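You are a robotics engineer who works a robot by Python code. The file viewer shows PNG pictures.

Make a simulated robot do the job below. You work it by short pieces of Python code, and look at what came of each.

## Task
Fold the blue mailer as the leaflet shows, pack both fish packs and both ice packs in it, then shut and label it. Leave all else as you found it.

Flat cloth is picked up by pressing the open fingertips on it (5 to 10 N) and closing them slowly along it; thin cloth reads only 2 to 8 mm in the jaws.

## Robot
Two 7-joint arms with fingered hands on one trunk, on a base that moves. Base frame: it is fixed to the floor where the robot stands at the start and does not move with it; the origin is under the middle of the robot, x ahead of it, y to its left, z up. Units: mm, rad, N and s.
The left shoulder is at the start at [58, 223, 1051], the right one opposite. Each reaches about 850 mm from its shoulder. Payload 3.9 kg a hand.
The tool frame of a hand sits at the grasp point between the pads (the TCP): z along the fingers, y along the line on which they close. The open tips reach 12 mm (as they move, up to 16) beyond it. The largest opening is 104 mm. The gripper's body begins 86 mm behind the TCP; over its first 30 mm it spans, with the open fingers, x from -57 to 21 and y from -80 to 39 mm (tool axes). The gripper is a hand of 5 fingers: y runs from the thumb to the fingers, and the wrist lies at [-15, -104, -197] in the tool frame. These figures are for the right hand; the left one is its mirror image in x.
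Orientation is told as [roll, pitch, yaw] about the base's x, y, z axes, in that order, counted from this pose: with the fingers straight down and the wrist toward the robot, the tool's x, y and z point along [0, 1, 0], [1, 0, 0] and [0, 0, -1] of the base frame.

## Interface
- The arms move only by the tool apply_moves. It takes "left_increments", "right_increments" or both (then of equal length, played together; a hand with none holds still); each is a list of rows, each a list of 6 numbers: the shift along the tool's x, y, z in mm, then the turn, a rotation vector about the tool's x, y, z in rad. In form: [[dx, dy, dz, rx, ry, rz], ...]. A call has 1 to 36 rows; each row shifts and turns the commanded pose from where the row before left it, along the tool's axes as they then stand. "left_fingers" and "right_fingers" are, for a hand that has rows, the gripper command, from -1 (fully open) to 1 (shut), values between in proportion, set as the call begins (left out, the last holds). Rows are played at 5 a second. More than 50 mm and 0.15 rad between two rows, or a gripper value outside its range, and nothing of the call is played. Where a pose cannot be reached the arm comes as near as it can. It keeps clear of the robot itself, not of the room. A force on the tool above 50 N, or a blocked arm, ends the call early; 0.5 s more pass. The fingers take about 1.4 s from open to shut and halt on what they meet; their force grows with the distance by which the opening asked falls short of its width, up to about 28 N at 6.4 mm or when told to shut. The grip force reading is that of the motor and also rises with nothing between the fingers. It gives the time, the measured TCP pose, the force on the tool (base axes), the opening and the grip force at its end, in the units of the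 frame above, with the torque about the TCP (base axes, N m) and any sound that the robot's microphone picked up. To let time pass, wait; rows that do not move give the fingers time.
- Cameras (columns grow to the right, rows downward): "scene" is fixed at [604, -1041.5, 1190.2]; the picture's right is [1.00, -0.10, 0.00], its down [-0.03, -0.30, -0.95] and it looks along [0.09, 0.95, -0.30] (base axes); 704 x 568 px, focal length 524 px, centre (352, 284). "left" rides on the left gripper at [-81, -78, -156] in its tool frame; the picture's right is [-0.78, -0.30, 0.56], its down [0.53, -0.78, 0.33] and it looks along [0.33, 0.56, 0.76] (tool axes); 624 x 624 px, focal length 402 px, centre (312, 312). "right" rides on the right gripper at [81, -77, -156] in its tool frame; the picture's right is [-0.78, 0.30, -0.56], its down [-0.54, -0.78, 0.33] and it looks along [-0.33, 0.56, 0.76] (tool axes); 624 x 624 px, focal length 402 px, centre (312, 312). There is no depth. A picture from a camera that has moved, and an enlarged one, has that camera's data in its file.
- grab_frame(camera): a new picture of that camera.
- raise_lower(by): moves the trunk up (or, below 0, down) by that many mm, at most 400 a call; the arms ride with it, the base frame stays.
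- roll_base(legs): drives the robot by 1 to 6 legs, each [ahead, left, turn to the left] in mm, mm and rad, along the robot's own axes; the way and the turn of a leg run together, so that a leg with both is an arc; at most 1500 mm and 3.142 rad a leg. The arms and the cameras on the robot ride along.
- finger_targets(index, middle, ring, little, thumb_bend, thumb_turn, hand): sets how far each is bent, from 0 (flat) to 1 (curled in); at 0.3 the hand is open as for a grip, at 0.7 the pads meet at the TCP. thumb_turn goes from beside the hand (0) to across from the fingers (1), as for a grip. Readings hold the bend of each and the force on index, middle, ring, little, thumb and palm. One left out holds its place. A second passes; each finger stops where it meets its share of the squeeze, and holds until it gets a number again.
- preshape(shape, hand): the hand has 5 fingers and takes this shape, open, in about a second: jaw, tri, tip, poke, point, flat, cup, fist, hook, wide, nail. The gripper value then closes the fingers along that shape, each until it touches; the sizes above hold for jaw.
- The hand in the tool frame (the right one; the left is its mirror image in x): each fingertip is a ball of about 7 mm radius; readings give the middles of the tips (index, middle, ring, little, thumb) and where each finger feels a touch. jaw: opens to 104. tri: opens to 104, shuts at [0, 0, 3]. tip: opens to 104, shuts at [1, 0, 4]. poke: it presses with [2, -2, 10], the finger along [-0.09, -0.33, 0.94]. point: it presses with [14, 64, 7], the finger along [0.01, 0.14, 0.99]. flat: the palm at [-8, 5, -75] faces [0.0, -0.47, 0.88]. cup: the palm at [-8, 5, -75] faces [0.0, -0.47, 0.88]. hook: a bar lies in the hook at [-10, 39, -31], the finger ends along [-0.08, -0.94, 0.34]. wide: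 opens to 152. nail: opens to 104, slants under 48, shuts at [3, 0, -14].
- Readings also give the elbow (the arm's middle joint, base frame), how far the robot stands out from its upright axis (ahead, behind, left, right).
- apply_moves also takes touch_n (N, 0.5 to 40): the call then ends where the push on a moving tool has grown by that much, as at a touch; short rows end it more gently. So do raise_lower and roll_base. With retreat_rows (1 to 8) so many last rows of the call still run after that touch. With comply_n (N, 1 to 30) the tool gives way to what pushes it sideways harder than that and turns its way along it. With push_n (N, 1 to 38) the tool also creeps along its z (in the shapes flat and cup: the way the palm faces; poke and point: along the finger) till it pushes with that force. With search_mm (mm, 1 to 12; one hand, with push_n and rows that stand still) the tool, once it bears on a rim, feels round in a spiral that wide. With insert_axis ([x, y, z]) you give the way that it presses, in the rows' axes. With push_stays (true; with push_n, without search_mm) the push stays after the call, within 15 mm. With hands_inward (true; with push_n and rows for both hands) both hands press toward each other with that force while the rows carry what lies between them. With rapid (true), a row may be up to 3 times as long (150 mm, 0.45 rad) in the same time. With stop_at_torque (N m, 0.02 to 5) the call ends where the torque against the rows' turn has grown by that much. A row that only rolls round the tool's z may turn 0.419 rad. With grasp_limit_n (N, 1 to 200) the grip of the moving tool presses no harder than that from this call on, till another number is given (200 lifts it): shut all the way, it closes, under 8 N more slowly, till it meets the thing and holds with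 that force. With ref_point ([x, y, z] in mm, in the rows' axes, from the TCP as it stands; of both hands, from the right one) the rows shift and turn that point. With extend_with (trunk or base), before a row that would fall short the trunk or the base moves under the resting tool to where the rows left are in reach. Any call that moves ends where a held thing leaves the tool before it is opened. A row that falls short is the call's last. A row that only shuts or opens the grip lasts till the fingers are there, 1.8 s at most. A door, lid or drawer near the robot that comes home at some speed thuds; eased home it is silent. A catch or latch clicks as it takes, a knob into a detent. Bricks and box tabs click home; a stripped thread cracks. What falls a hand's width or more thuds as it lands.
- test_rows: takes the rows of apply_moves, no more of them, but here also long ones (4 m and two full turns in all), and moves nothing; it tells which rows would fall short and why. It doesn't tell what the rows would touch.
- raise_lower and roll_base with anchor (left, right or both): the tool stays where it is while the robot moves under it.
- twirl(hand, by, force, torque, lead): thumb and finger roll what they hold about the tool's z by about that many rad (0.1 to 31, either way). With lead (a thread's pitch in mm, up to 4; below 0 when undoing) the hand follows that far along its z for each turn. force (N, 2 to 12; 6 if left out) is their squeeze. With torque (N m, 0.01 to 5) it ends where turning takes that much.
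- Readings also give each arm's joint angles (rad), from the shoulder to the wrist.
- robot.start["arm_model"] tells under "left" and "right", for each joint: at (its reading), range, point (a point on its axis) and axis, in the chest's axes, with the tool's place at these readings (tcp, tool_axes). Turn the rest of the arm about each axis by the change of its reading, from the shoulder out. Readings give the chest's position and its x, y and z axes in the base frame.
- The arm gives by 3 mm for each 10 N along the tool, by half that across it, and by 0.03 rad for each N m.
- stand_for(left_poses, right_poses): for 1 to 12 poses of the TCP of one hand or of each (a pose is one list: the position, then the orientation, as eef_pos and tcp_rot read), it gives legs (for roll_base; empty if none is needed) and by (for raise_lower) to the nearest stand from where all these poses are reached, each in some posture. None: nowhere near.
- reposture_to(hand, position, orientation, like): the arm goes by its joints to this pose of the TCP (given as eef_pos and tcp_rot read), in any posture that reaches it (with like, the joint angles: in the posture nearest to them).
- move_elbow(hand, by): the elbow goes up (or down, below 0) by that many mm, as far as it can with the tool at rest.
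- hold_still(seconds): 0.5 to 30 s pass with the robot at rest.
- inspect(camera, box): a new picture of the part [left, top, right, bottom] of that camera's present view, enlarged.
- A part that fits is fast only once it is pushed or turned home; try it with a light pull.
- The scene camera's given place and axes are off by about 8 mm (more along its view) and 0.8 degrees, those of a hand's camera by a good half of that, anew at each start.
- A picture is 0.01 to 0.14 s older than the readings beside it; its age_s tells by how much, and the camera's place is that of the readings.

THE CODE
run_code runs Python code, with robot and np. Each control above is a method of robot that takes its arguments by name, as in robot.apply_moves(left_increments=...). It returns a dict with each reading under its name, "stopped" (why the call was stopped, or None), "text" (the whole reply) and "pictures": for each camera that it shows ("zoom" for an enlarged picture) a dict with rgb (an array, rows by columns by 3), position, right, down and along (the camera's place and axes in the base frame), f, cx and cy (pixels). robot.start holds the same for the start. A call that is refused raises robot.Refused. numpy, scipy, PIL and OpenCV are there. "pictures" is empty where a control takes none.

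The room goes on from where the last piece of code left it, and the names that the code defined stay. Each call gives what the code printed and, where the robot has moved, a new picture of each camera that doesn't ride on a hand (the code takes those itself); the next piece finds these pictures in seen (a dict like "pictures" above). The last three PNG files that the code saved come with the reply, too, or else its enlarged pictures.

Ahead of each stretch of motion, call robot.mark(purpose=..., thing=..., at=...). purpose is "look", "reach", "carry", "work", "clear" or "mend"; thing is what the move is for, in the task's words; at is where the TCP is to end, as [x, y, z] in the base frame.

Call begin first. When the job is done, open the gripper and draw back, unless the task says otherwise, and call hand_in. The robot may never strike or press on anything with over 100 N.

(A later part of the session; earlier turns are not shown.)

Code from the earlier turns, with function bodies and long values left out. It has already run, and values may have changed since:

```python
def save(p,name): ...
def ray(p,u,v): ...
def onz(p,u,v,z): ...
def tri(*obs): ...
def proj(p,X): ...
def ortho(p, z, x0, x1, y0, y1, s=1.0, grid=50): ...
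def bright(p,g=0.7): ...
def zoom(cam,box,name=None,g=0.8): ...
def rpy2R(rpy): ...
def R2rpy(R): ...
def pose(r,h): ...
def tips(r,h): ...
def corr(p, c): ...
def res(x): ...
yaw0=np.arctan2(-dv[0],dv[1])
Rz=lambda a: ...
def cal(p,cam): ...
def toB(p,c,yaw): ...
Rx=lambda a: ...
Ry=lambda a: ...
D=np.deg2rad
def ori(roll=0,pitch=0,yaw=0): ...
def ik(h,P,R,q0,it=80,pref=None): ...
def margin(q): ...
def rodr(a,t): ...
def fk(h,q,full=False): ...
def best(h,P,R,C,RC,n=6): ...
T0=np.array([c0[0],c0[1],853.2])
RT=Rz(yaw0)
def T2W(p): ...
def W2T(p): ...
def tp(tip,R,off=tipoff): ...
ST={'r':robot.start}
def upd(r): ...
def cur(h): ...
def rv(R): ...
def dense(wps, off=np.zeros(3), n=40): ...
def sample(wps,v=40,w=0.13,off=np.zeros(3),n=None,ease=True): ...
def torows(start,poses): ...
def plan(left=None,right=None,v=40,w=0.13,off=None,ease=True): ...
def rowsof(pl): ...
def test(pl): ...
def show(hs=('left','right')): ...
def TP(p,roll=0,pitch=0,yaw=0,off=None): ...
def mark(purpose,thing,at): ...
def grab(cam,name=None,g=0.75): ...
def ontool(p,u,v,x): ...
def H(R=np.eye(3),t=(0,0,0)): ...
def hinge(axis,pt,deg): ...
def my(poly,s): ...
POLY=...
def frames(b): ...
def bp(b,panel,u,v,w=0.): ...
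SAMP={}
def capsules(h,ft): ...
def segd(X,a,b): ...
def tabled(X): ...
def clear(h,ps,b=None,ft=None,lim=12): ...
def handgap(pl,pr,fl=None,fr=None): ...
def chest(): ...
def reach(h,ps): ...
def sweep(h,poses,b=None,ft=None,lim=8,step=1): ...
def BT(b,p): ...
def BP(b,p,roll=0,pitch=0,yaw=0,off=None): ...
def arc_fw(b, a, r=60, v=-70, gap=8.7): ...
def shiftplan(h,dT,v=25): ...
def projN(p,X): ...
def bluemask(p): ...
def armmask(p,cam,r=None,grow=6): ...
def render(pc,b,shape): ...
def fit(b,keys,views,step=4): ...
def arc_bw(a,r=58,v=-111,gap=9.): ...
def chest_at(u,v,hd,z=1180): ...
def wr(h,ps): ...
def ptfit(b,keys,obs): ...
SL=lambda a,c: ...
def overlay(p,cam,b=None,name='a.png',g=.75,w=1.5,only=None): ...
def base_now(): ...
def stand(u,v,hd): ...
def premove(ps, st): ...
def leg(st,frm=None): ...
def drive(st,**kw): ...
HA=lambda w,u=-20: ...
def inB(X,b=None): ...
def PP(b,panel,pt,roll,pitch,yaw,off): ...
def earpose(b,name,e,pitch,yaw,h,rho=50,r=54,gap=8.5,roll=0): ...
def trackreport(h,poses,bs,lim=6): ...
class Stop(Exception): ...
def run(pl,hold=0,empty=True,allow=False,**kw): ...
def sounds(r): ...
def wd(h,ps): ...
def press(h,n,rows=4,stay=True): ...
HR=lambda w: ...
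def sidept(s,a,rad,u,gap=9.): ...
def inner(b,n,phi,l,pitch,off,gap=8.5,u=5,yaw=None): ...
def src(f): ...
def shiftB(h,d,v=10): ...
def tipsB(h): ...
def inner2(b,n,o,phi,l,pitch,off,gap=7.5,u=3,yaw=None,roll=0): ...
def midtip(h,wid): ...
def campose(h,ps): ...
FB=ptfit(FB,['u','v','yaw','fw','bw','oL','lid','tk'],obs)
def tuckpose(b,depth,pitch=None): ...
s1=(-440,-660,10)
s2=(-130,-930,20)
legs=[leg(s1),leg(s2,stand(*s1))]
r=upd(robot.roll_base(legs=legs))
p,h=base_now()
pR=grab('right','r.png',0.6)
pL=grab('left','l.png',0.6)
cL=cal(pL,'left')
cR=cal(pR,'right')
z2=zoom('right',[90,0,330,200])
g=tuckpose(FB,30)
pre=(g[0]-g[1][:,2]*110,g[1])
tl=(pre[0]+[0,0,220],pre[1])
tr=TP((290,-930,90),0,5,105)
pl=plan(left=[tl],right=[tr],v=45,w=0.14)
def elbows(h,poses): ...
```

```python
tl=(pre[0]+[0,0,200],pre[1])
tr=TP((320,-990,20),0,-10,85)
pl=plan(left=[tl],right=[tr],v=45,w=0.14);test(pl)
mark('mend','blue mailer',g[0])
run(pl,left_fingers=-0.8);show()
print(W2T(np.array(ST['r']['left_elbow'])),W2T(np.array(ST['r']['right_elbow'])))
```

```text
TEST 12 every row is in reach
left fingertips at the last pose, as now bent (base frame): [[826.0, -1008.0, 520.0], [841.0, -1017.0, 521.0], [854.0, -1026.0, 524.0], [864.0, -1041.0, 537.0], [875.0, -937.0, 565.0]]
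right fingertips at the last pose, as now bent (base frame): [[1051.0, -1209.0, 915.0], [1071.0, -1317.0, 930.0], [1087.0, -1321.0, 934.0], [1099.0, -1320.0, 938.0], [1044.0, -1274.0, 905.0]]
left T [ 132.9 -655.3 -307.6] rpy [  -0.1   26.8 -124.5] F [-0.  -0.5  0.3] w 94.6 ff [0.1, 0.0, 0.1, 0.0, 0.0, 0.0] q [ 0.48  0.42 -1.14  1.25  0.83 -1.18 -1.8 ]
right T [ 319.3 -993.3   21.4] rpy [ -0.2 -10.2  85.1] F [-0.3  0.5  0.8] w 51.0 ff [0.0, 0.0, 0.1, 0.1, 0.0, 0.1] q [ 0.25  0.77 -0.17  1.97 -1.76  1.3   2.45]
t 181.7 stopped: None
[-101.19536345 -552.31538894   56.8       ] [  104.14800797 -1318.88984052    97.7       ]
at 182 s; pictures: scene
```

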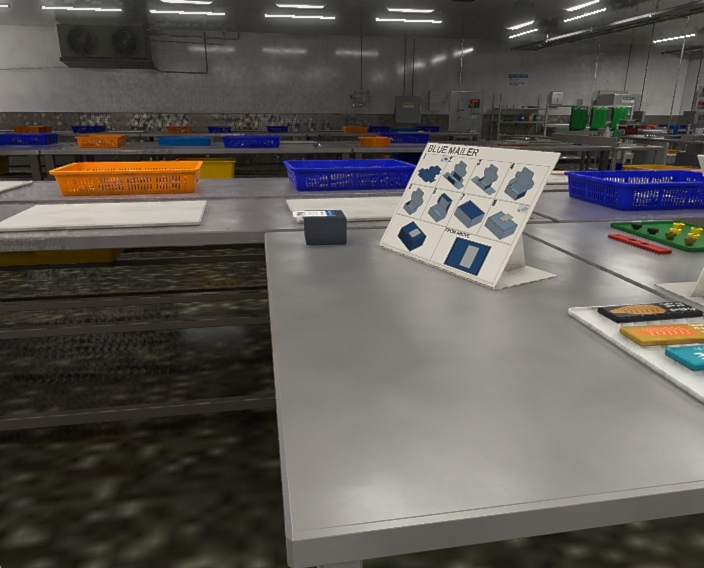

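```python
r=upd(robot.move_elbow(hand='right',by=-55));sounds(r);show(['right'])
eR=W2T(np.array(ST['r']['right_elbow']));print(eR)
if eR[1]>-1250:
    r=upd(robot.raise_lower(by=-200));sounds(r);show()
    print(W2T(np.array(ST['r']['left_elbow'])),W2T(np.array(ST['r']['right_elbow'])),ST['r']['chest position'],ST['r']['chest axes'],ST['r']['stands out'])
    pL=grab('left');overlay(pL,'left',FB,'l.png')
```

```text
right T [ 318.9 -992.9   21.1] rpy [ -0.2 -10.2  85. ] F [ 0.3 -0.4  0.4] w 51.0 ff [0.0, 0.1, 0.0, 0.0, 0.0, 0.0] q [ 0.23  0.46  0.08  1.97 -1.95  1.61  2.36]
t 182.7 stopped: None
[   82.1917814  -1245.53498986    45.5       ]
left T [ 134.5 -652.4 -508.1] rpy [   0.    26.9 -124.3] F [ 0.4 -0.2  0.4] w 94.6 ff [0.0, 0.0, 0.0, 0.0, 0.0, 0.0] q [ 0.6   0.55 -1.12  1.57  0.71 -1.24 -1.63]
right T [ 318.8 -992.  -177.9] rpy [-0.1 -9.9 85.1] F [ 0.2  0.4 -0.2] w 51.0 ff [0.0, 0.0, 0.1, 0.1, 0.0, 0.1] q [ 0.26  0.77  0.08  2.25 -1.76  1.38  2.54]
t 185.8 stopped: None
[ -89.74284677 -506.74643172 -167.5       ] [  121.70157902 -1317.50342664  -128.2       ] [660.5, -1246.4, 969.8] [[0.8691, 0.3923, -0.3011], [-0.4112, 0.9115, 0.0006], [0.2747, 0.1233, 0.9536]] [463.0, 447.0, 458.0, 531.0]
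at 186 s; pictures: scene, l.png
```

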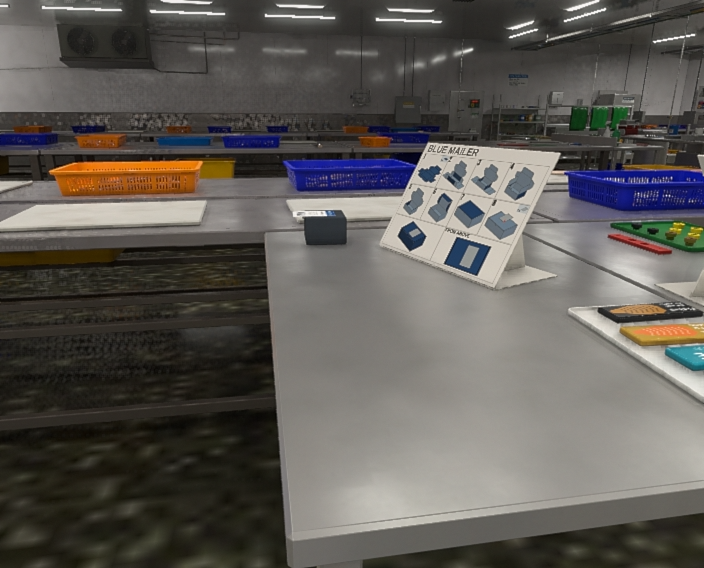

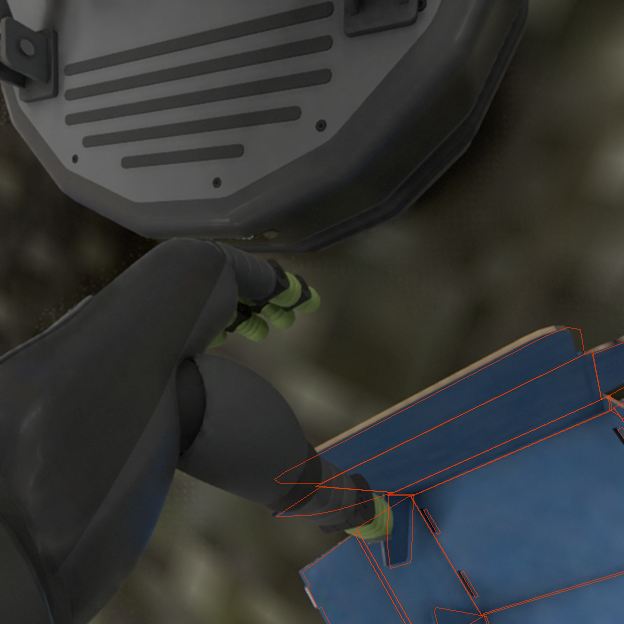

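```python
g=tuckpose(FB,32);g=(g[0]+g[1][:,1]*1.5,g[1])
pl=plan(left=[g],v=28)
mark('mend','blue mailer',g[0])
run(pl,left_fingers=0.0)
r=upd(robot.apply_moves(left_increments=[[0]*6]*2,left_fingers=1.0,grasp_limit_n=22));sounds(r);show(['left'])
print(r['left_finger_force'],r['left_fingertips'])
pL=grab('left');overlay(pL,'left',FB,'l.png')
```

```text
left T [ 159.4 -613.2 -609.1] rpy [  -0.1   26.4 -125.1] F [ 0.2  0.5 -0.7] w 1.0 ff [11.1, 5.3, 2.4, 0.6, 19.0, 0.1] q [ 0.66  0.36 -1.12  0.98  0.83 -0.97 -1.97]
t 190.1 stopped: None
21.9 [[-2.7, 4.6, 2.8], [10.5, 3.7, 2.8], [27.6, 3.7, -0.6], [42.3, 2.1, -11.7], [0.3, -7.9, 1.7]]
at 190 s; pictures: scene, l.png
```

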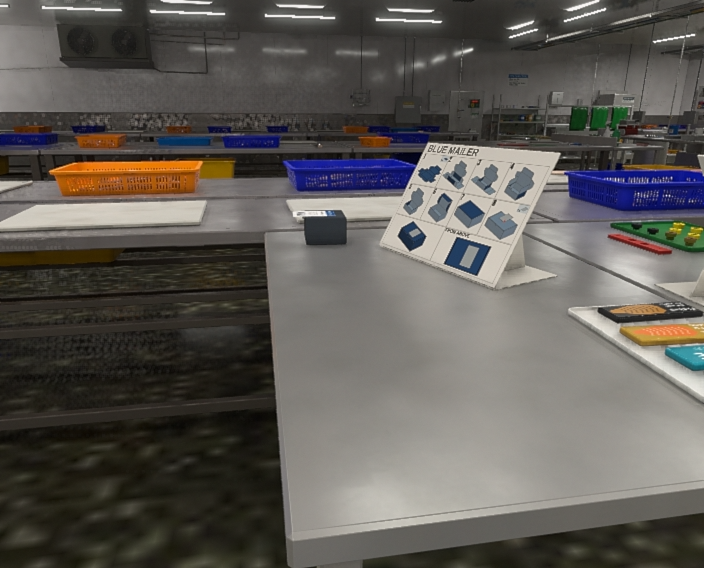

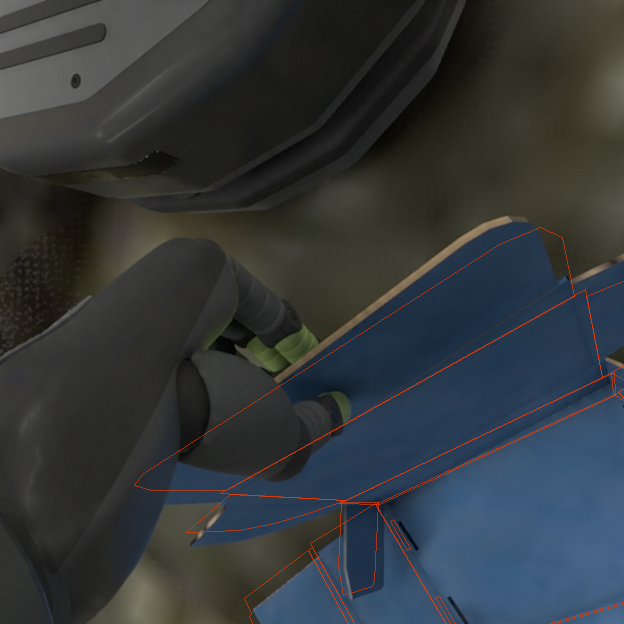

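```python
wps=[TP((195,-585,-520),0,12,-124),TP((220,-590,-380),0,2,-118),TP((220,-610,-230),0,0,-102)]
pl=plan(left=wps,v=32,w=0.1);test(pl)
mark('mend','blue mailer',wps[-1][0])
run(pl,empty=False,hold=2);show()
print(W2T(np.array(ST['r']['left_elbow'])),W2T(np.array(ST['r']['right_elbow'])))
pL=grab('left','l.png',0.6);pR=grab('right','r.png',0.6)
```

```text
TEST 14 every row is in reach
left fingertips at the last pose, as now bent (base frame): [[932.0, -930.0, 622.0], [945.0, -932.0, 622.0], [962.0, -933.0, 625.0], [978.0, -934.0, 637.0], [937.0, -919.0, 623.0]]
left T [ 220.  -610.9 -227.9] rpy [   0.2   -0.1 -101.9] F [ 0.   0.5 -1.6] w 0.1 ff [12.9, 5.0, 1.1, 0.0, 19.0, 0.1] q [ 0.96  0.71 -0.7   1.75  1.59 -1.7  -1.35]
right T [ 318.8 -992.3 -179.4] rpy [-0.1 -9.7 85.1] F [-0.  -0.3 -0.8] w 51.0 ff [0.1, 0.1, 0.1, 0.1, 0.1, 0.1] q [ 0.26  0.77  0.08  2.25 -1.76  1.38  2.54]
t 193.4 stopped: None
[ -31.3703829  -436.02814935  -90.8       ] [  120.41489689 -1318.60997493  -130.1       ]
at 193 s; pictures: scene, l.png, r.png
```

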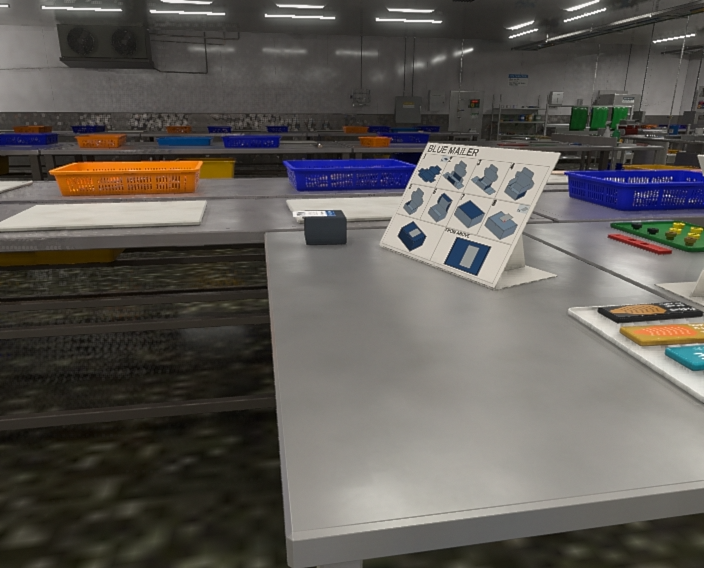

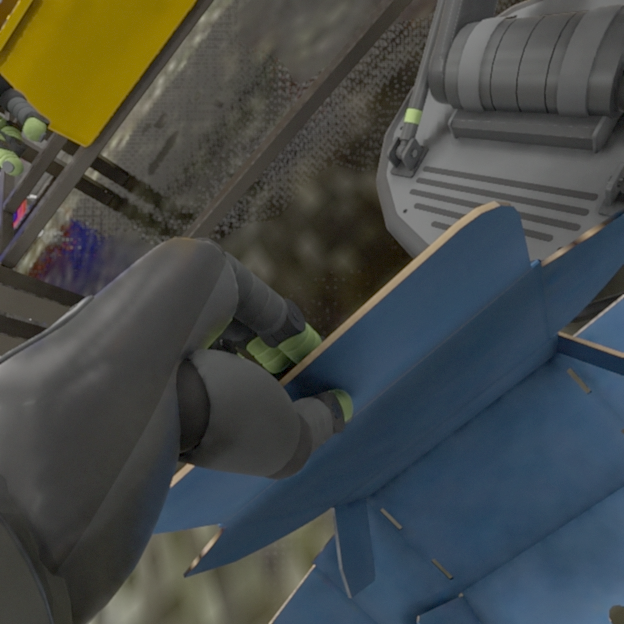

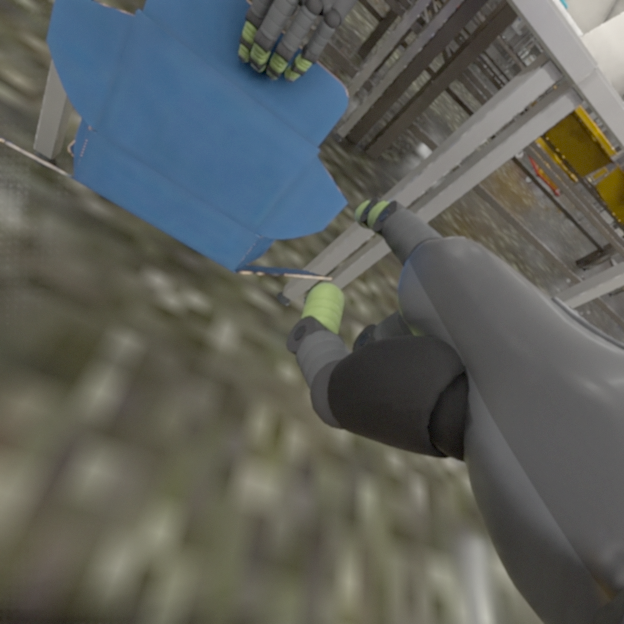

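```python
def frames(b):
    B=H(RT,T0)@H(Rz(D(b['yaw'])),(b['u'],b['v'],-1.7+b.get('w',0)))
    if b.get('pit',0): B=B@hinge((0,-1,0),(80,0,0),b['pit'])
    if b.get('rol',0): B=B@hinge((1,0,0),(0,0,0),b['rol'])
    Fm={'base':B}
    Fm['fw']=B@hinge((0,1,0),(-80,0,0),b['fw']);Fm['bw']=B@hinge((0,-1,0),(80,0,0),b['bw'])
    Fm['lid']=Fm['bw']@hinge((0,-1,0),(161,0,0),b['lid']);Fm['tk']=Fm['lid']@hinge((0,-1,0),(317,0,0),b['tk'])
    for s,n in ((1,'L'),(-1,'R')):
        Fm['eF'+n]=Fm['fw']@hinge((s,0,0),(0,s*124,0),b['eF'+n]);Fm['eB'+n]=Fm['bw']@hinge((s,0,0),(0,s*124,0),b['eB'+n])
        Fm['o'+n]=B@hinge((s,0,0),(0,s*127.5,0),b['o'+n])
        Fm['s'+n]=Fm['o'+n]@hinge((s,0,0),(0,s*209,0),b['i'+n]/2);Fm['i'+n]=Fm['s'+n]@hinge((s,0,0),(0,s*215,0),b['i'+n]/2)
        Fm['d'+n]=Fm['lid']@hinge((s,0,0),(0,s*116,0),b['d'+n])
    return Fm
HB=dict(FB,u=230,v=-560,w=-500,yaw=258,pit=45,rol=0.01,bw=55,lid=0,tk=0)
obs=[(pL,'left','base',(42.3,120.6,1.5),(391,518)),(pL,'left','base',(-42.3,120.6,1.5),(442,568)),(pL,'left','base',(42.3,-120.6,1.5),(579,380)),(pL,'left','lid',(317,-116,0),(540,262)),(pL,'left','lid',(317,116,0),(221,524)),(pL,'left','tk',(386,-105,0),(512,208)),
(pR,'right','bw',(80,-124,-1.5),(73,178)),(pR,'right','bw',(80,124,-1.5),(237,270)),(pR,'right','lid',(317,116,-1.5),(318,153)),(pR,'right','lid',(317,-116,-1.5),(135,14)),(pR,'right','dL',(284.5,188.5,0),(347,203))]
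HB=ptfit(HB,['u','v','w','yaw','pit','rol','bw','lid','tk'],obs)
overlay(pL,'left',HB,'l.png');overlay(pR,'right',HB,'r.png')
def allpts(b):
    Fm=frames(b);return np.vstack([[ (Fm[n]@np.array([u,v,0,1]))[:3] for u,v in POLY[n]] for n in POLY])
X=np.array([W2T(x) for x in allpts(HB)]);print(X.min(0),X.max(0))
print((np.linalg.inv(frames(HB)['tk'])@np.r_[cur('left')[0],1]).round(1))
```

```text
ptfit {'u': 232.3, 'v': -554.5, 'w': -496.1, 'yaw': 268.0, 'pit': 47.1, 'rol': 1.9, 'bw': 68.2, 'lid': -29.9, 'tk': 12.5} [-1.  2. -1. -0.  1. -2.  1. -4.  1.  1.  0. -0.  3.  0. -1.  1.  1.  2.  3.  2.  1.  1.]
[ -67.82911892 -636.48403044 -620.45641587] [ 513.72358578 -444.13180607 -193.78351384]
[358.1  -3.6  -4.4   1. ]
at 193 s; pictures: l.png, r.png
```

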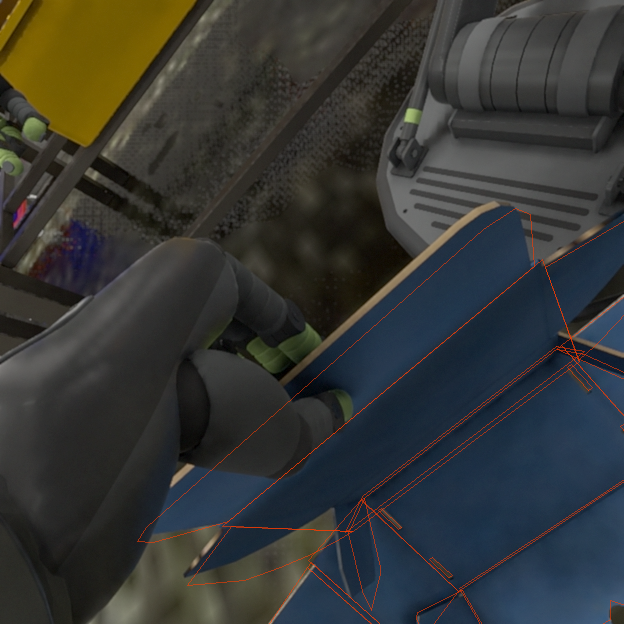

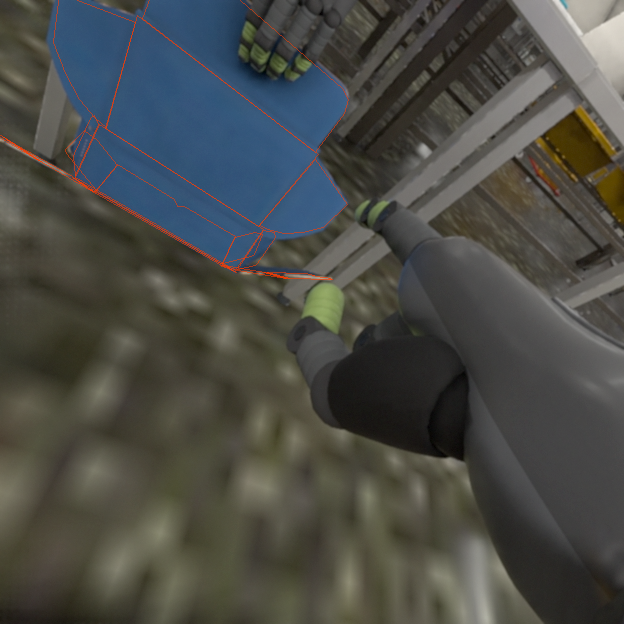

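```python
mark('mend','blue mailer',T2W((221,-90,247)))
drive((-580,-900,20))
r=upd(robot.raise_lower(by=290));sounds(r);show()
print(W2T(np.array(ST['r']['left_elbow'])),W2T(np.array(ST['r']['right_elbow'])),ST['r']['chest position'],ST['r']['trunk travel left (down, up)'])
pL=grab('left','l.png',0.6);pR=grab('right','r.png',0.6)
```

```text
base T [-590.5 -904.6] 20.1
left T [-236.3 -586.7   61. ] rpy [   0.3    0.  -101.9] F [ 0.1  0.6 -1.3] w 0.1 ff [13.9, 4.8, 2.5, 0.1, 21.4, 0.0] q [ 0.8   0.51 -0.7   1.31  1.48 -1.76 -1.58]
right T [-139.9 -967.   109.1] rpy [ 0.1 -9.7 85.1] F [ 0.4 -0.6 -0.6] w 51.0 ff [0.0, 0.1, 0.1, 0.1, 0.0, 0.0] q [ 0.28  0.83 -0.28  1.93 -1.72  1.22  2.46]
t 200.7 stopped: None
[-506.27216179 -475.4953561   225.8       ] [ -350.65153234 -1307.12131751   210.5       ] [120.9, -1292.9, 1271.9] [-387.0, 4.0]
at 201 s; pictures: scene, l.png, r.png
```

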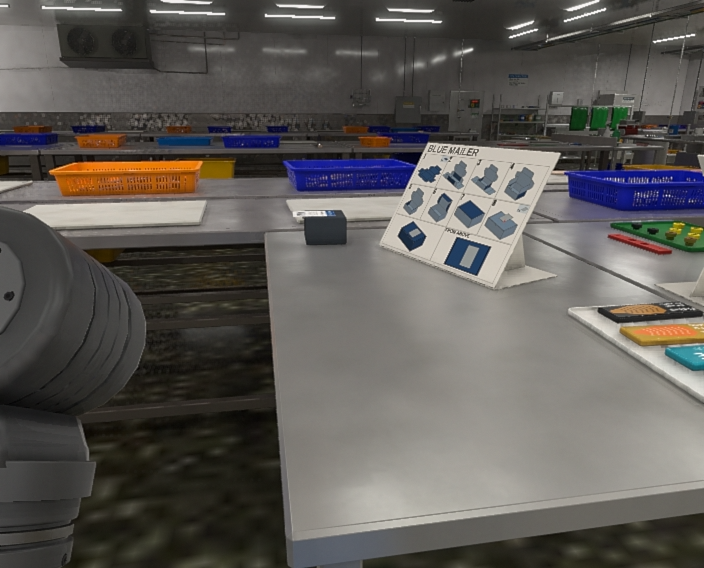

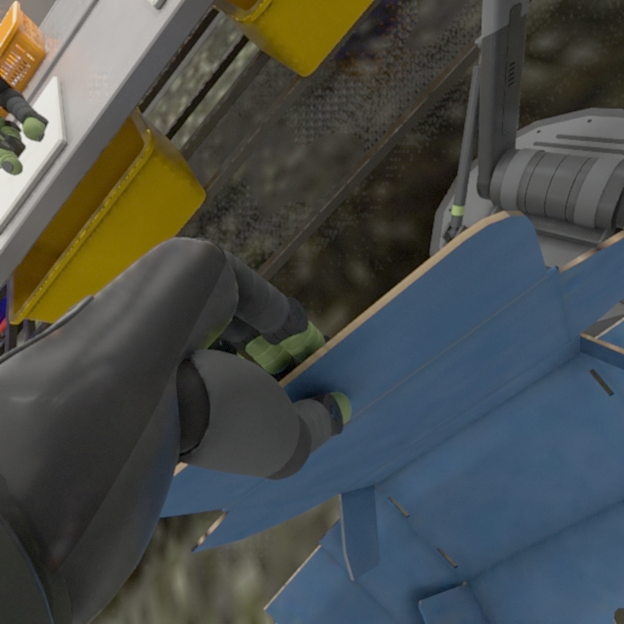

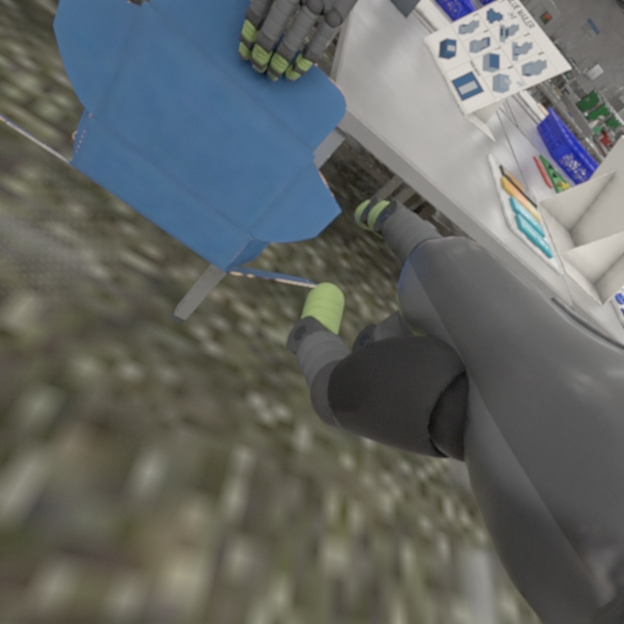

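```python
STF=(-425,-120,0)
hiL=TP((20,-90,440),0,-10,-10);hiR=TP((-100,-400,370),0,0,90)
eL=premove(hiL,STF);eR_=premove(hiR,STF)
print(W2T(eL[0]),wd('left',eL),W2T(eR_[0]),wd('right',eR_))
wL=[TP((-225,-620,300),0,-4,-92),TP((-205,-670,430),0,-8,-55),eL]
pl=plan(left=wL,right=[eR_],v=45,w=0.11);test(pl)
print(elbows('left',pl['left'])[-1],elbows('right',pl['right'])[-1])
# clearance of the hanging blank to the table and the right hand
P0,R0_=cur('left');Xh=(np.vstack([(SAMP[n]@frames(HB)[n].T)[:,:3] for n in SAMP])[::7]-T2W((220,-610.9,-227.9)))@(RT@ori(0.2,-0.1,-101.9))
for i,(a,b_) in enumerate(zip(pl['left'],pl['right'])):
    Xw=a[0]+Xh@a[1].T
    caps=capsules('right',ST['r']['right_fingertips'])
    dr=min(segd(Xw,b_[0]+b_[1]@c1,b_[0]+b_[1]@c2).min()-rr for n,c1,c2,rr in caps)
    print(i,round(tabled(Xw).min()),round(dr),round(np.linalg.norm((Xw-base_now()[0])[:,:2],axis=1).min()),end=' | ')
```

```text
[-182.93941635 -723.45590899  440.        ] 395 [ -189.07548031 -1055.81467406   370.        ] 399
TEST 23 every row is in reach
left fingertips at the last pose, as now bent (base frame): [[547.0, -1076.0, 1291.0], [541.0, -1058.0, 1292.0], [535.0, -1044.0, 1295.0], [529.0, -1030.0, 1306.0], [533.0, -1072.0, 1291.0]]
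right fingertips at the last pose, as now bent (base frame): [[510.0, -1320.0, 1250.0], [571.0, -1406.0, 1282.0], [587.0, -1402.0, 1287.0], [597.0, -1396.0, 1291.0], [530.0, -1383.0, 1250.0]]
([-467.0, -471.0, 571.0], 0, [2.11, 0.5, -1.52, 1.92, 1.33, -1.45, 1.3]) ([-311.0, -1370.0, 452.0], 0, [1.87, 1.32, -1.43, 1.9, -0.84, 1.54, 2.29])
0 220 296 304 | 1 187 295 289 | 2 158 290 273 | 3 137 284 255 | 4 126 279 236 | 5 125 274 218 | 6 113 269 190 | 7 101 257 170 | 8 98 233 162 | 9 102 206 161 | 10 108 180 158 | 11 109 159 168 | 12 107 140 189 | 13 109 115 217 | 14 119 90 250 | 15 135 70 258 | 16 156 57 270 | 17 180 55 285 | 18 205 65 302 | 19 229 84 321 | 20 251 108 334 | 21 270 133 344 | 22 279 146 346 |
at 201 s; pictures: scene
```

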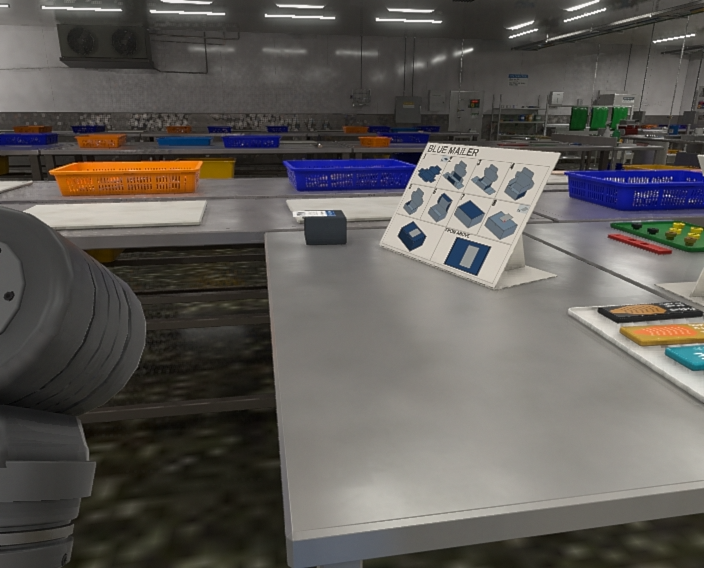

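```python
wL=[TP((-190,-610,260),0,-3,-100),TP((-140,-630,420),0,-8,-72),TP((-150,-690,440),0,-10,-30),eL]
pL_=plan(left=wL,v=45,w=0.11)['left'];N=len(pL_)
sR=sample([cur('right'),eR_],n=11)
pl={'left':pL_,'right':sR+[sR[-1]]*(N-11)};test(pl)
o=[]
for i,(a,b_) in enumerate(zip(pl['left'],pl['right'])):
    Xw=a[0]+Xh@a[1].T
    dr=min(segd(Xw,b_[0]+b_[1]@c1,b_[0]+b_[1]@c2).min()-rr for n,c1,c2,rr in caps)
    o.append((round(tabled(Xw).min()),round(dr),round(np.linalg.norm((Xw-base_now()[0])[:,:2],axis=1).min())))
o=np.array(o);print(o.min(0))
if o.min(0)[0]>50 and o.min(0)[1]>40 and o.min(0)[2]>195:
    run(pl,empty=False,hold=1);show()
    print(W2T(np.array(ST['r']['left_elbow'])),W2T(np.array(ST['r']['right_elbow'])))
    pL=grab('left','l.png',0.6);pR=grab('right','r.png',0.6)
else: print(o)
```

```text
TEST 24 every row is in reach
left fingertips at the last pose, as now bent (base frame): [[547.0, -1076.0, 1291.0], [541.0, -1059.0, 1292.0], [535.0, -1044.0, 1295.0], [529.0, -1030.0, 1306.0], [533.0, -1072.0, 1291.0]]
right fingertips at the last pose, as now bent (base frame): [[509.0, -1320.0, 1249.0], [571.0, -1405.0, 1282.0], [587.0, -1401.0, 1288.0], [597.0, -1395.0, 1292.0], [530.0, -1383.0, 1250.0]]
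[100 102 227]
left T [-184.1 -724.4  441.4] rpy [  0.1 -10.3  10. ] F [ 0.3 -0.  -1.6] w 0.1 ff [12.9, 4.5, 1.8, 0.0, 19.5, 0.0] q [ 1.79  0.44 -1.14  1.93  1.13 -1.75  1.2 ]
right T [ -189.2 -1059.    372.4] rpy [ -0.2  -0.2 110.1] F [-0.3 -0.2 -0.2] w 51.0 ff [0.0, 0.0, 0.0, 0.1, 0.0, 0.0] q [ 1.12  1.13 -0.46  1.91 -1.03  1.81  2.5 ]
t 207.0 stopped: None
[-423.60921629 -475.09856761  492.1       ] [ -272.79539822 -1335.94617449   371.4       ]
at 207 s; pictures: scene, l.png, r.png
```

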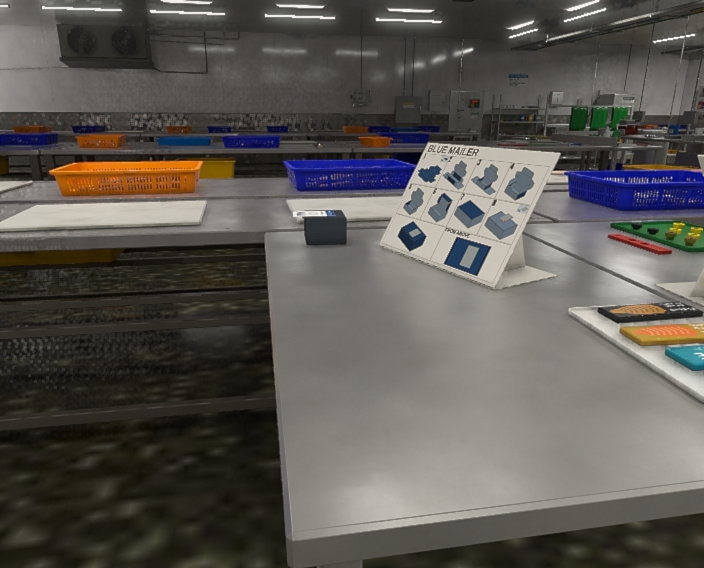

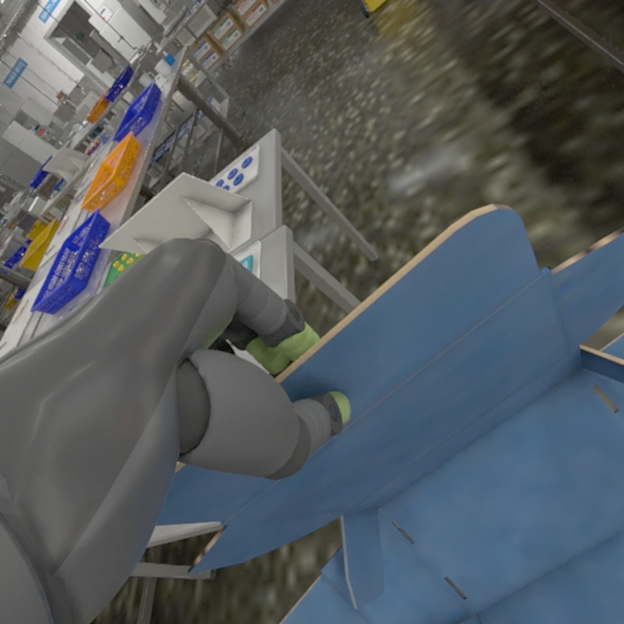

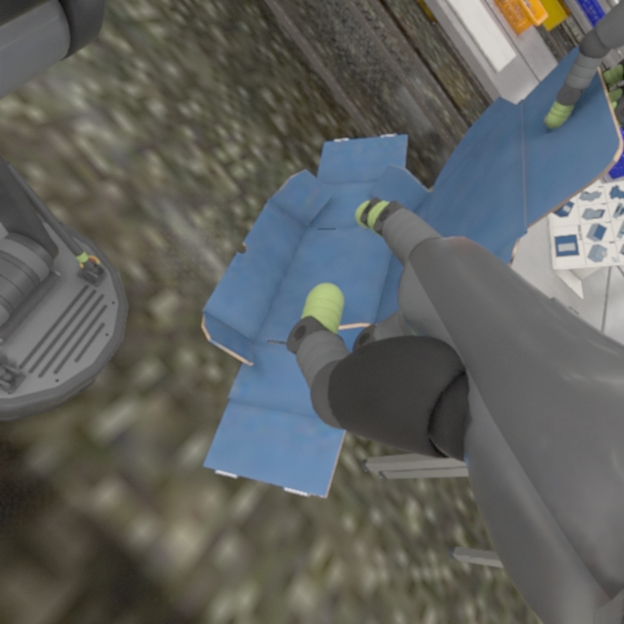

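```python
HB.update(u=-230,v=-740,w=170,yaw=20,pit=50,bw=45,lid=-8,tk=0,rol=0.01)
obs=[(pL,'left','base',(42.3,120.6,1.5),(402,532)),(pL,'left','base',(-42.3,120.6,1.5),(455,588)),(pL,'left','base',(42.3,-120.6,1.5),(605,397)),(pL,'left','lid',(317,-116,0),(549,270)),(pL,'left','lid',(317,116,0),(226,522)),(pL,'left','tk',(386,-105,0),(510,208)),(pL,'left','bw',(161,124,0),(339,517)),(pL,'left','bw',(161,-124,0),(582,346)),
(pR,'right','iR',(-73.7,-294.5,0),(205,466)),(pR,'right','iR',(73.7,-294.5,0),(326,497)),(pR,'right','fw',(-160.5,-124,0),(203,313)),(pR,'right','fw',(-160.5,124,0),(271,199)),(pR,'right','base',(-42.3,120.6,1.5),(327,229)),(pR,'right','bw',(161,124,0),(429,189)),(pR,'right','lid',(317,-116,0),(526,231)),(pR,'right','iL',(-73.7,294.5,0),(325,141)),(pR,'right','iL',(73.7,294.5,0),(407,135))]
HB=ptfit(HB,['u','v','w','yaw','pit','rol','bw','lid','tk','fw','oL'],obs)
overlay(pR,'right',HB,'r.png')
X=np.array([W2T(x) for x in allpts(HB)]);print(X.min(0),X.max(0))
print((np.linalg.inv(frames(HB)['tk'])@np.r_[cur('left')[0],1]).round(1), W2T(bp(HB,'base',-80,0,-1.5)),W2T(bp(HB,'fw',-160,0,-1.5)))
```

```text
ptfit {'u': -207.8, 'v': -739.6, 'w': 171.4, 'yaw': 20.6, 'pit': 50.8, 'rol': -2.0, 'bw': 54.2, 'lid': -4.6, 'tk': 2.9, 'fw': 50.1, 'oL': 24.8} [-0.  0. -1.  1. -0.  1.  2. -3. -5.  2. -1.  1.  2.  1. -0.  0. -2.  1. -0.  1.  1. -1. -0.  1.  1.  1.  2.  4.  0.  5.  0.  1.  1. -1.]
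[ -372.19768819 -1023.93553992    41.96650537] [ -40.54371015 -473.55156552  475.32803104]
[356.8  -1.5  -5.9   1. ] [-226.46811896 -746.67280973   44.76141538] [-303.15108436 -773.18778655   43.20837452]
at 207 s; pictures: r.png
```

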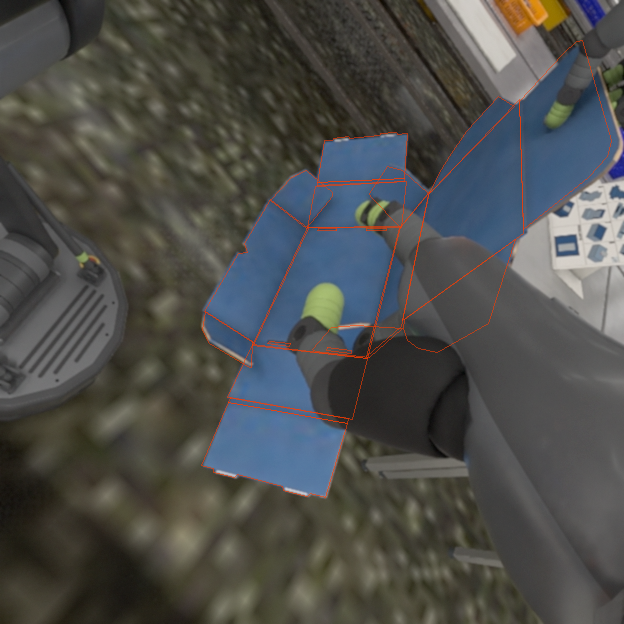

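```python
drive(STF);show()
pL=grab('left','l.png',0.6);pR=grab('right','r.png',0.6)
```

```text
base T [-421.9 -119.5] 0.2
left T [ 23.6 -92.8 440.6] rpy [ -0.3 -10.   -9.8] F [ 1.1 -0.5 -1.6] w 0.1 ff [12.6, 4.4, 2.0, 0.0, 19.1, 0.0] q [ 1.79  0.44 -1.14  1.94  1.14 -1.75  1.2 ]
right T [ -93.7 -402.7  372.3] rpy [-0.2 -0.1 90. ] F [-0.7  0.1  0.6] w 51.0 ff [0.0, 0.0, 0.0, 0.0, 0.1, 0.0] q [ 1.12  1.13 -0.46  1.91 -1.03  1.8   2.5 ]
t 212.0 stopped: None
at 212 s; pictures: scene, l.png, r.png
```

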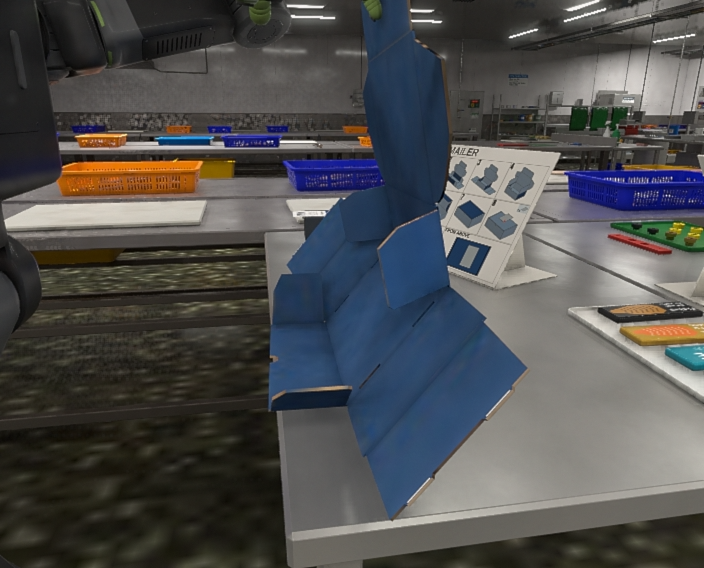

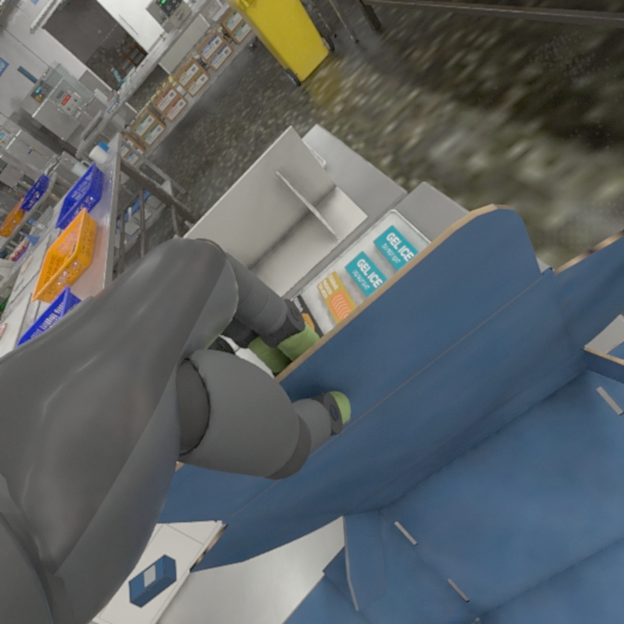

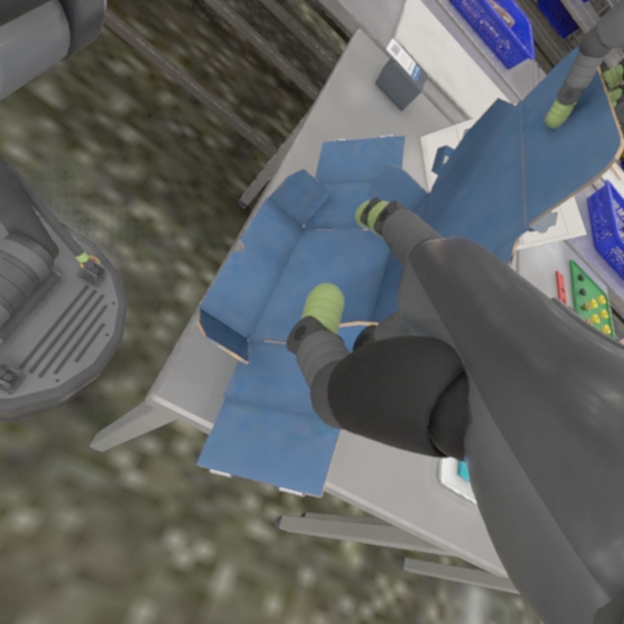

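```python
def lay(pit,bw,uc=-65,vc=-90,dw=0):
    a=D(pit);bk=np.array([uc+160*np.cos(a),160*np.sin(a)-1.7+dw]);t=D(pit+bw-2.8)
    p=bk+277*np.array([np.cos(t),np.sin(t)])+5.9*np.array([np.sin(t),-np.cos(t)])
    return (p[0],vc+4,p[1])
print(lay(50.8,54.2),lay(0,64))
wps=[TP(lay(50.8,54.2,dw=6),0,-10,-10),TP(lay(38,55,dw=0),0,-1,-10),TP(lay(24,58),0,6,-10),TP(lay(11,61),0,12,-10),TP(lay(0.5,64),0,16,-10)]
pl=plan(left=wps,v=24,w=0.1);test(pl);print(wd('left',wps[-1]))
```

```text
(np.float64(-16.645526415478553), -86, np.float64(394.2821372090041)) (np.float64(233.6159771384339), -86, np.float64(238.19460369495013))
TEST 17 every row is in reach
left fingertips at the last pose, as now bent (base frame): [[911.0, -407.0, 1089.0], [910.0, -392.0, 1090.0], [911.0, -374.0, 1094.0], [916.0, -360.0, 1106.0], [899.0, -401.0, 1095.0]]
624
at 212 s; pictures: scene
```

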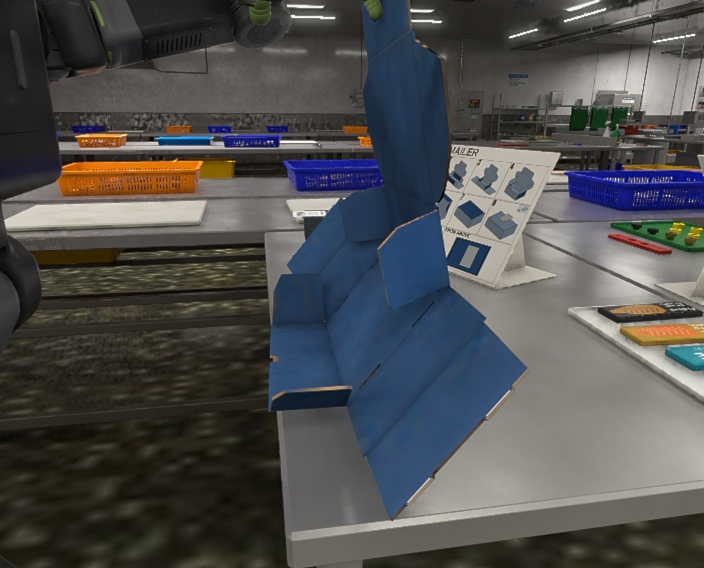

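```python
k=dict(uc=-72)
wps=[TP(lay(50.8,54.2,dw=6,**k),0,-10,-10),TP(lay(38,55,**k),0,-1,-10),TP(lay(24,58,**k),0,6,-10),TP(lay(11,61,**k),0,12,-10),TP(lay(0.5,64,**k),0,16,-10)]
pl=plan(left=wps,v=24,w=0.1)
run(pl,empty=False,hold=1);show()
BOX=dict(HB,u=8,v=-90,w=0,yaw=0,pit=0,rol=0,bw=64,lid=-4,tk=2)
pL=grab('left');pR=grab('right');ps=grab('scene')
overlay(pL,'left',BOX,'l.png');overlay(pR,'right',BOX,'r.png');overlay(ps,'scene',BOX,'s.png')
```

```text
left T [223.4 -84.4 240.2] rpy [  0.   16.1 -10.1] F [0.4 0.6 1.5] w 0.1 ff [16.1, 3.1, 1.8, 1.3, 22.4, 0.0] q [ 1.58  0.01 -1.34  0.6   1.24 -1.37  0.41]
right T [ -93.9 -402.6  372.4] rpy [-0.2 -0.1 90. ] F [-0.1 -0.2  0. ] w 51.0 ff [0.1, 0.1, 0.0, 0.0, 0.0, 0.1] q [ 1.13  1.13 -0.46  1.91 -1.02  1.81  2.51]
t 215.9 stopped: None
at 216 s; pictures: scene, l.png, r.png, s.png
```

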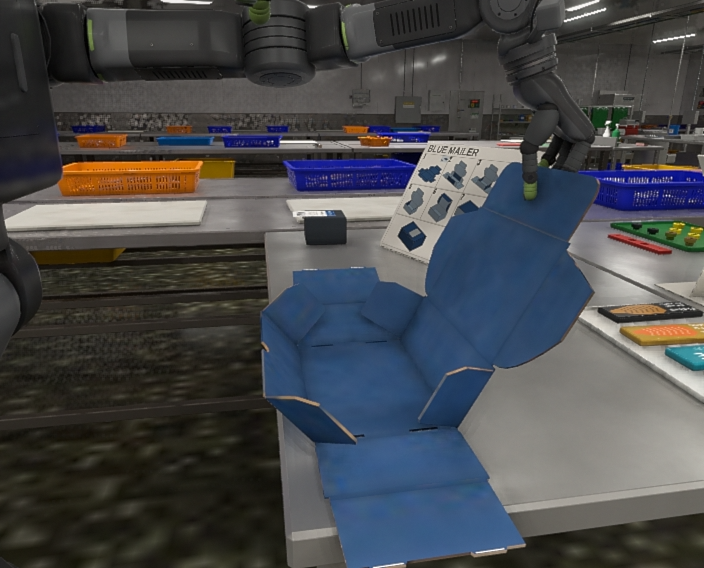

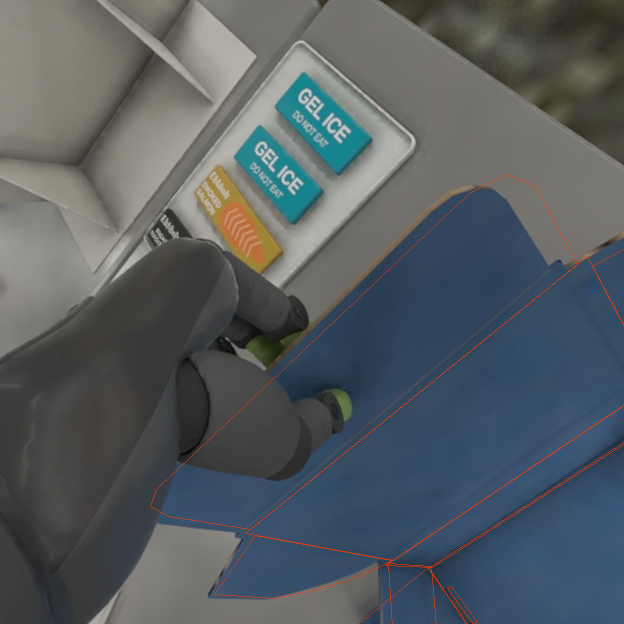

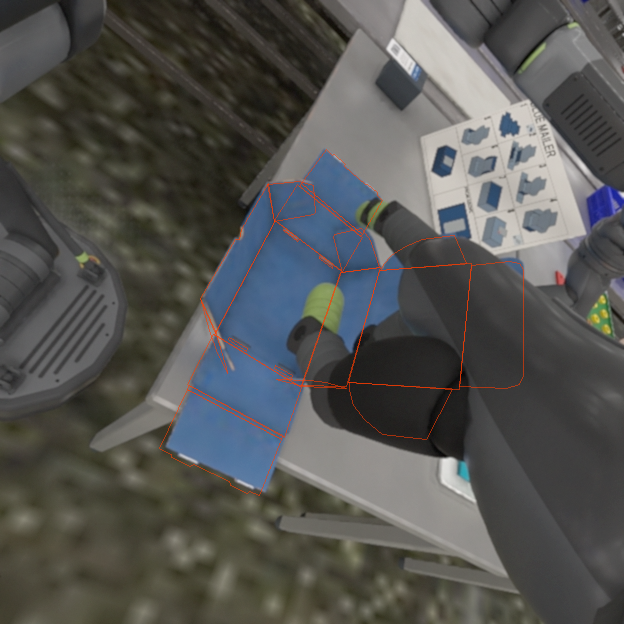

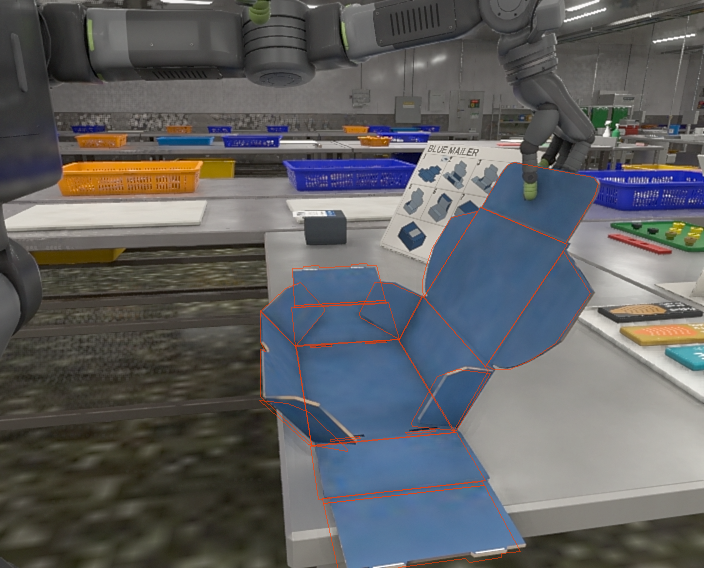

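```python
PKL=zoom('left',[130,30,430,330],'z1.png',0.8);PKS=zoom('scene',[554,270,704,410],'z3.png',0.8)
z2=zoom('scene',[250,250,540,568],'z2.png',0.7)
print(z2['rgb'].shape,z2['f'],z2['cx'],z2['cy'])
b=fit(BOX,['u','v','yaw','fw','bw','oL','iL','eFR','eFL','eBL'],[(ps,'scene'),(pR,'right')])
```

```text
(568, 704, 3) 936.5 275.2 60.7
fit {'u': 11.1, 'v': -82.9, 'yaw': 0.7, 'fw': 50.9, 'bw': 63.5, 'oL': 22.9, 'iL': 3.1, 'eFR': 42.0, 'eFL': 62.3, 'eBL': 58.2} 8913
at 216 s; pictures: z1.png, z3.png, z2.png
```

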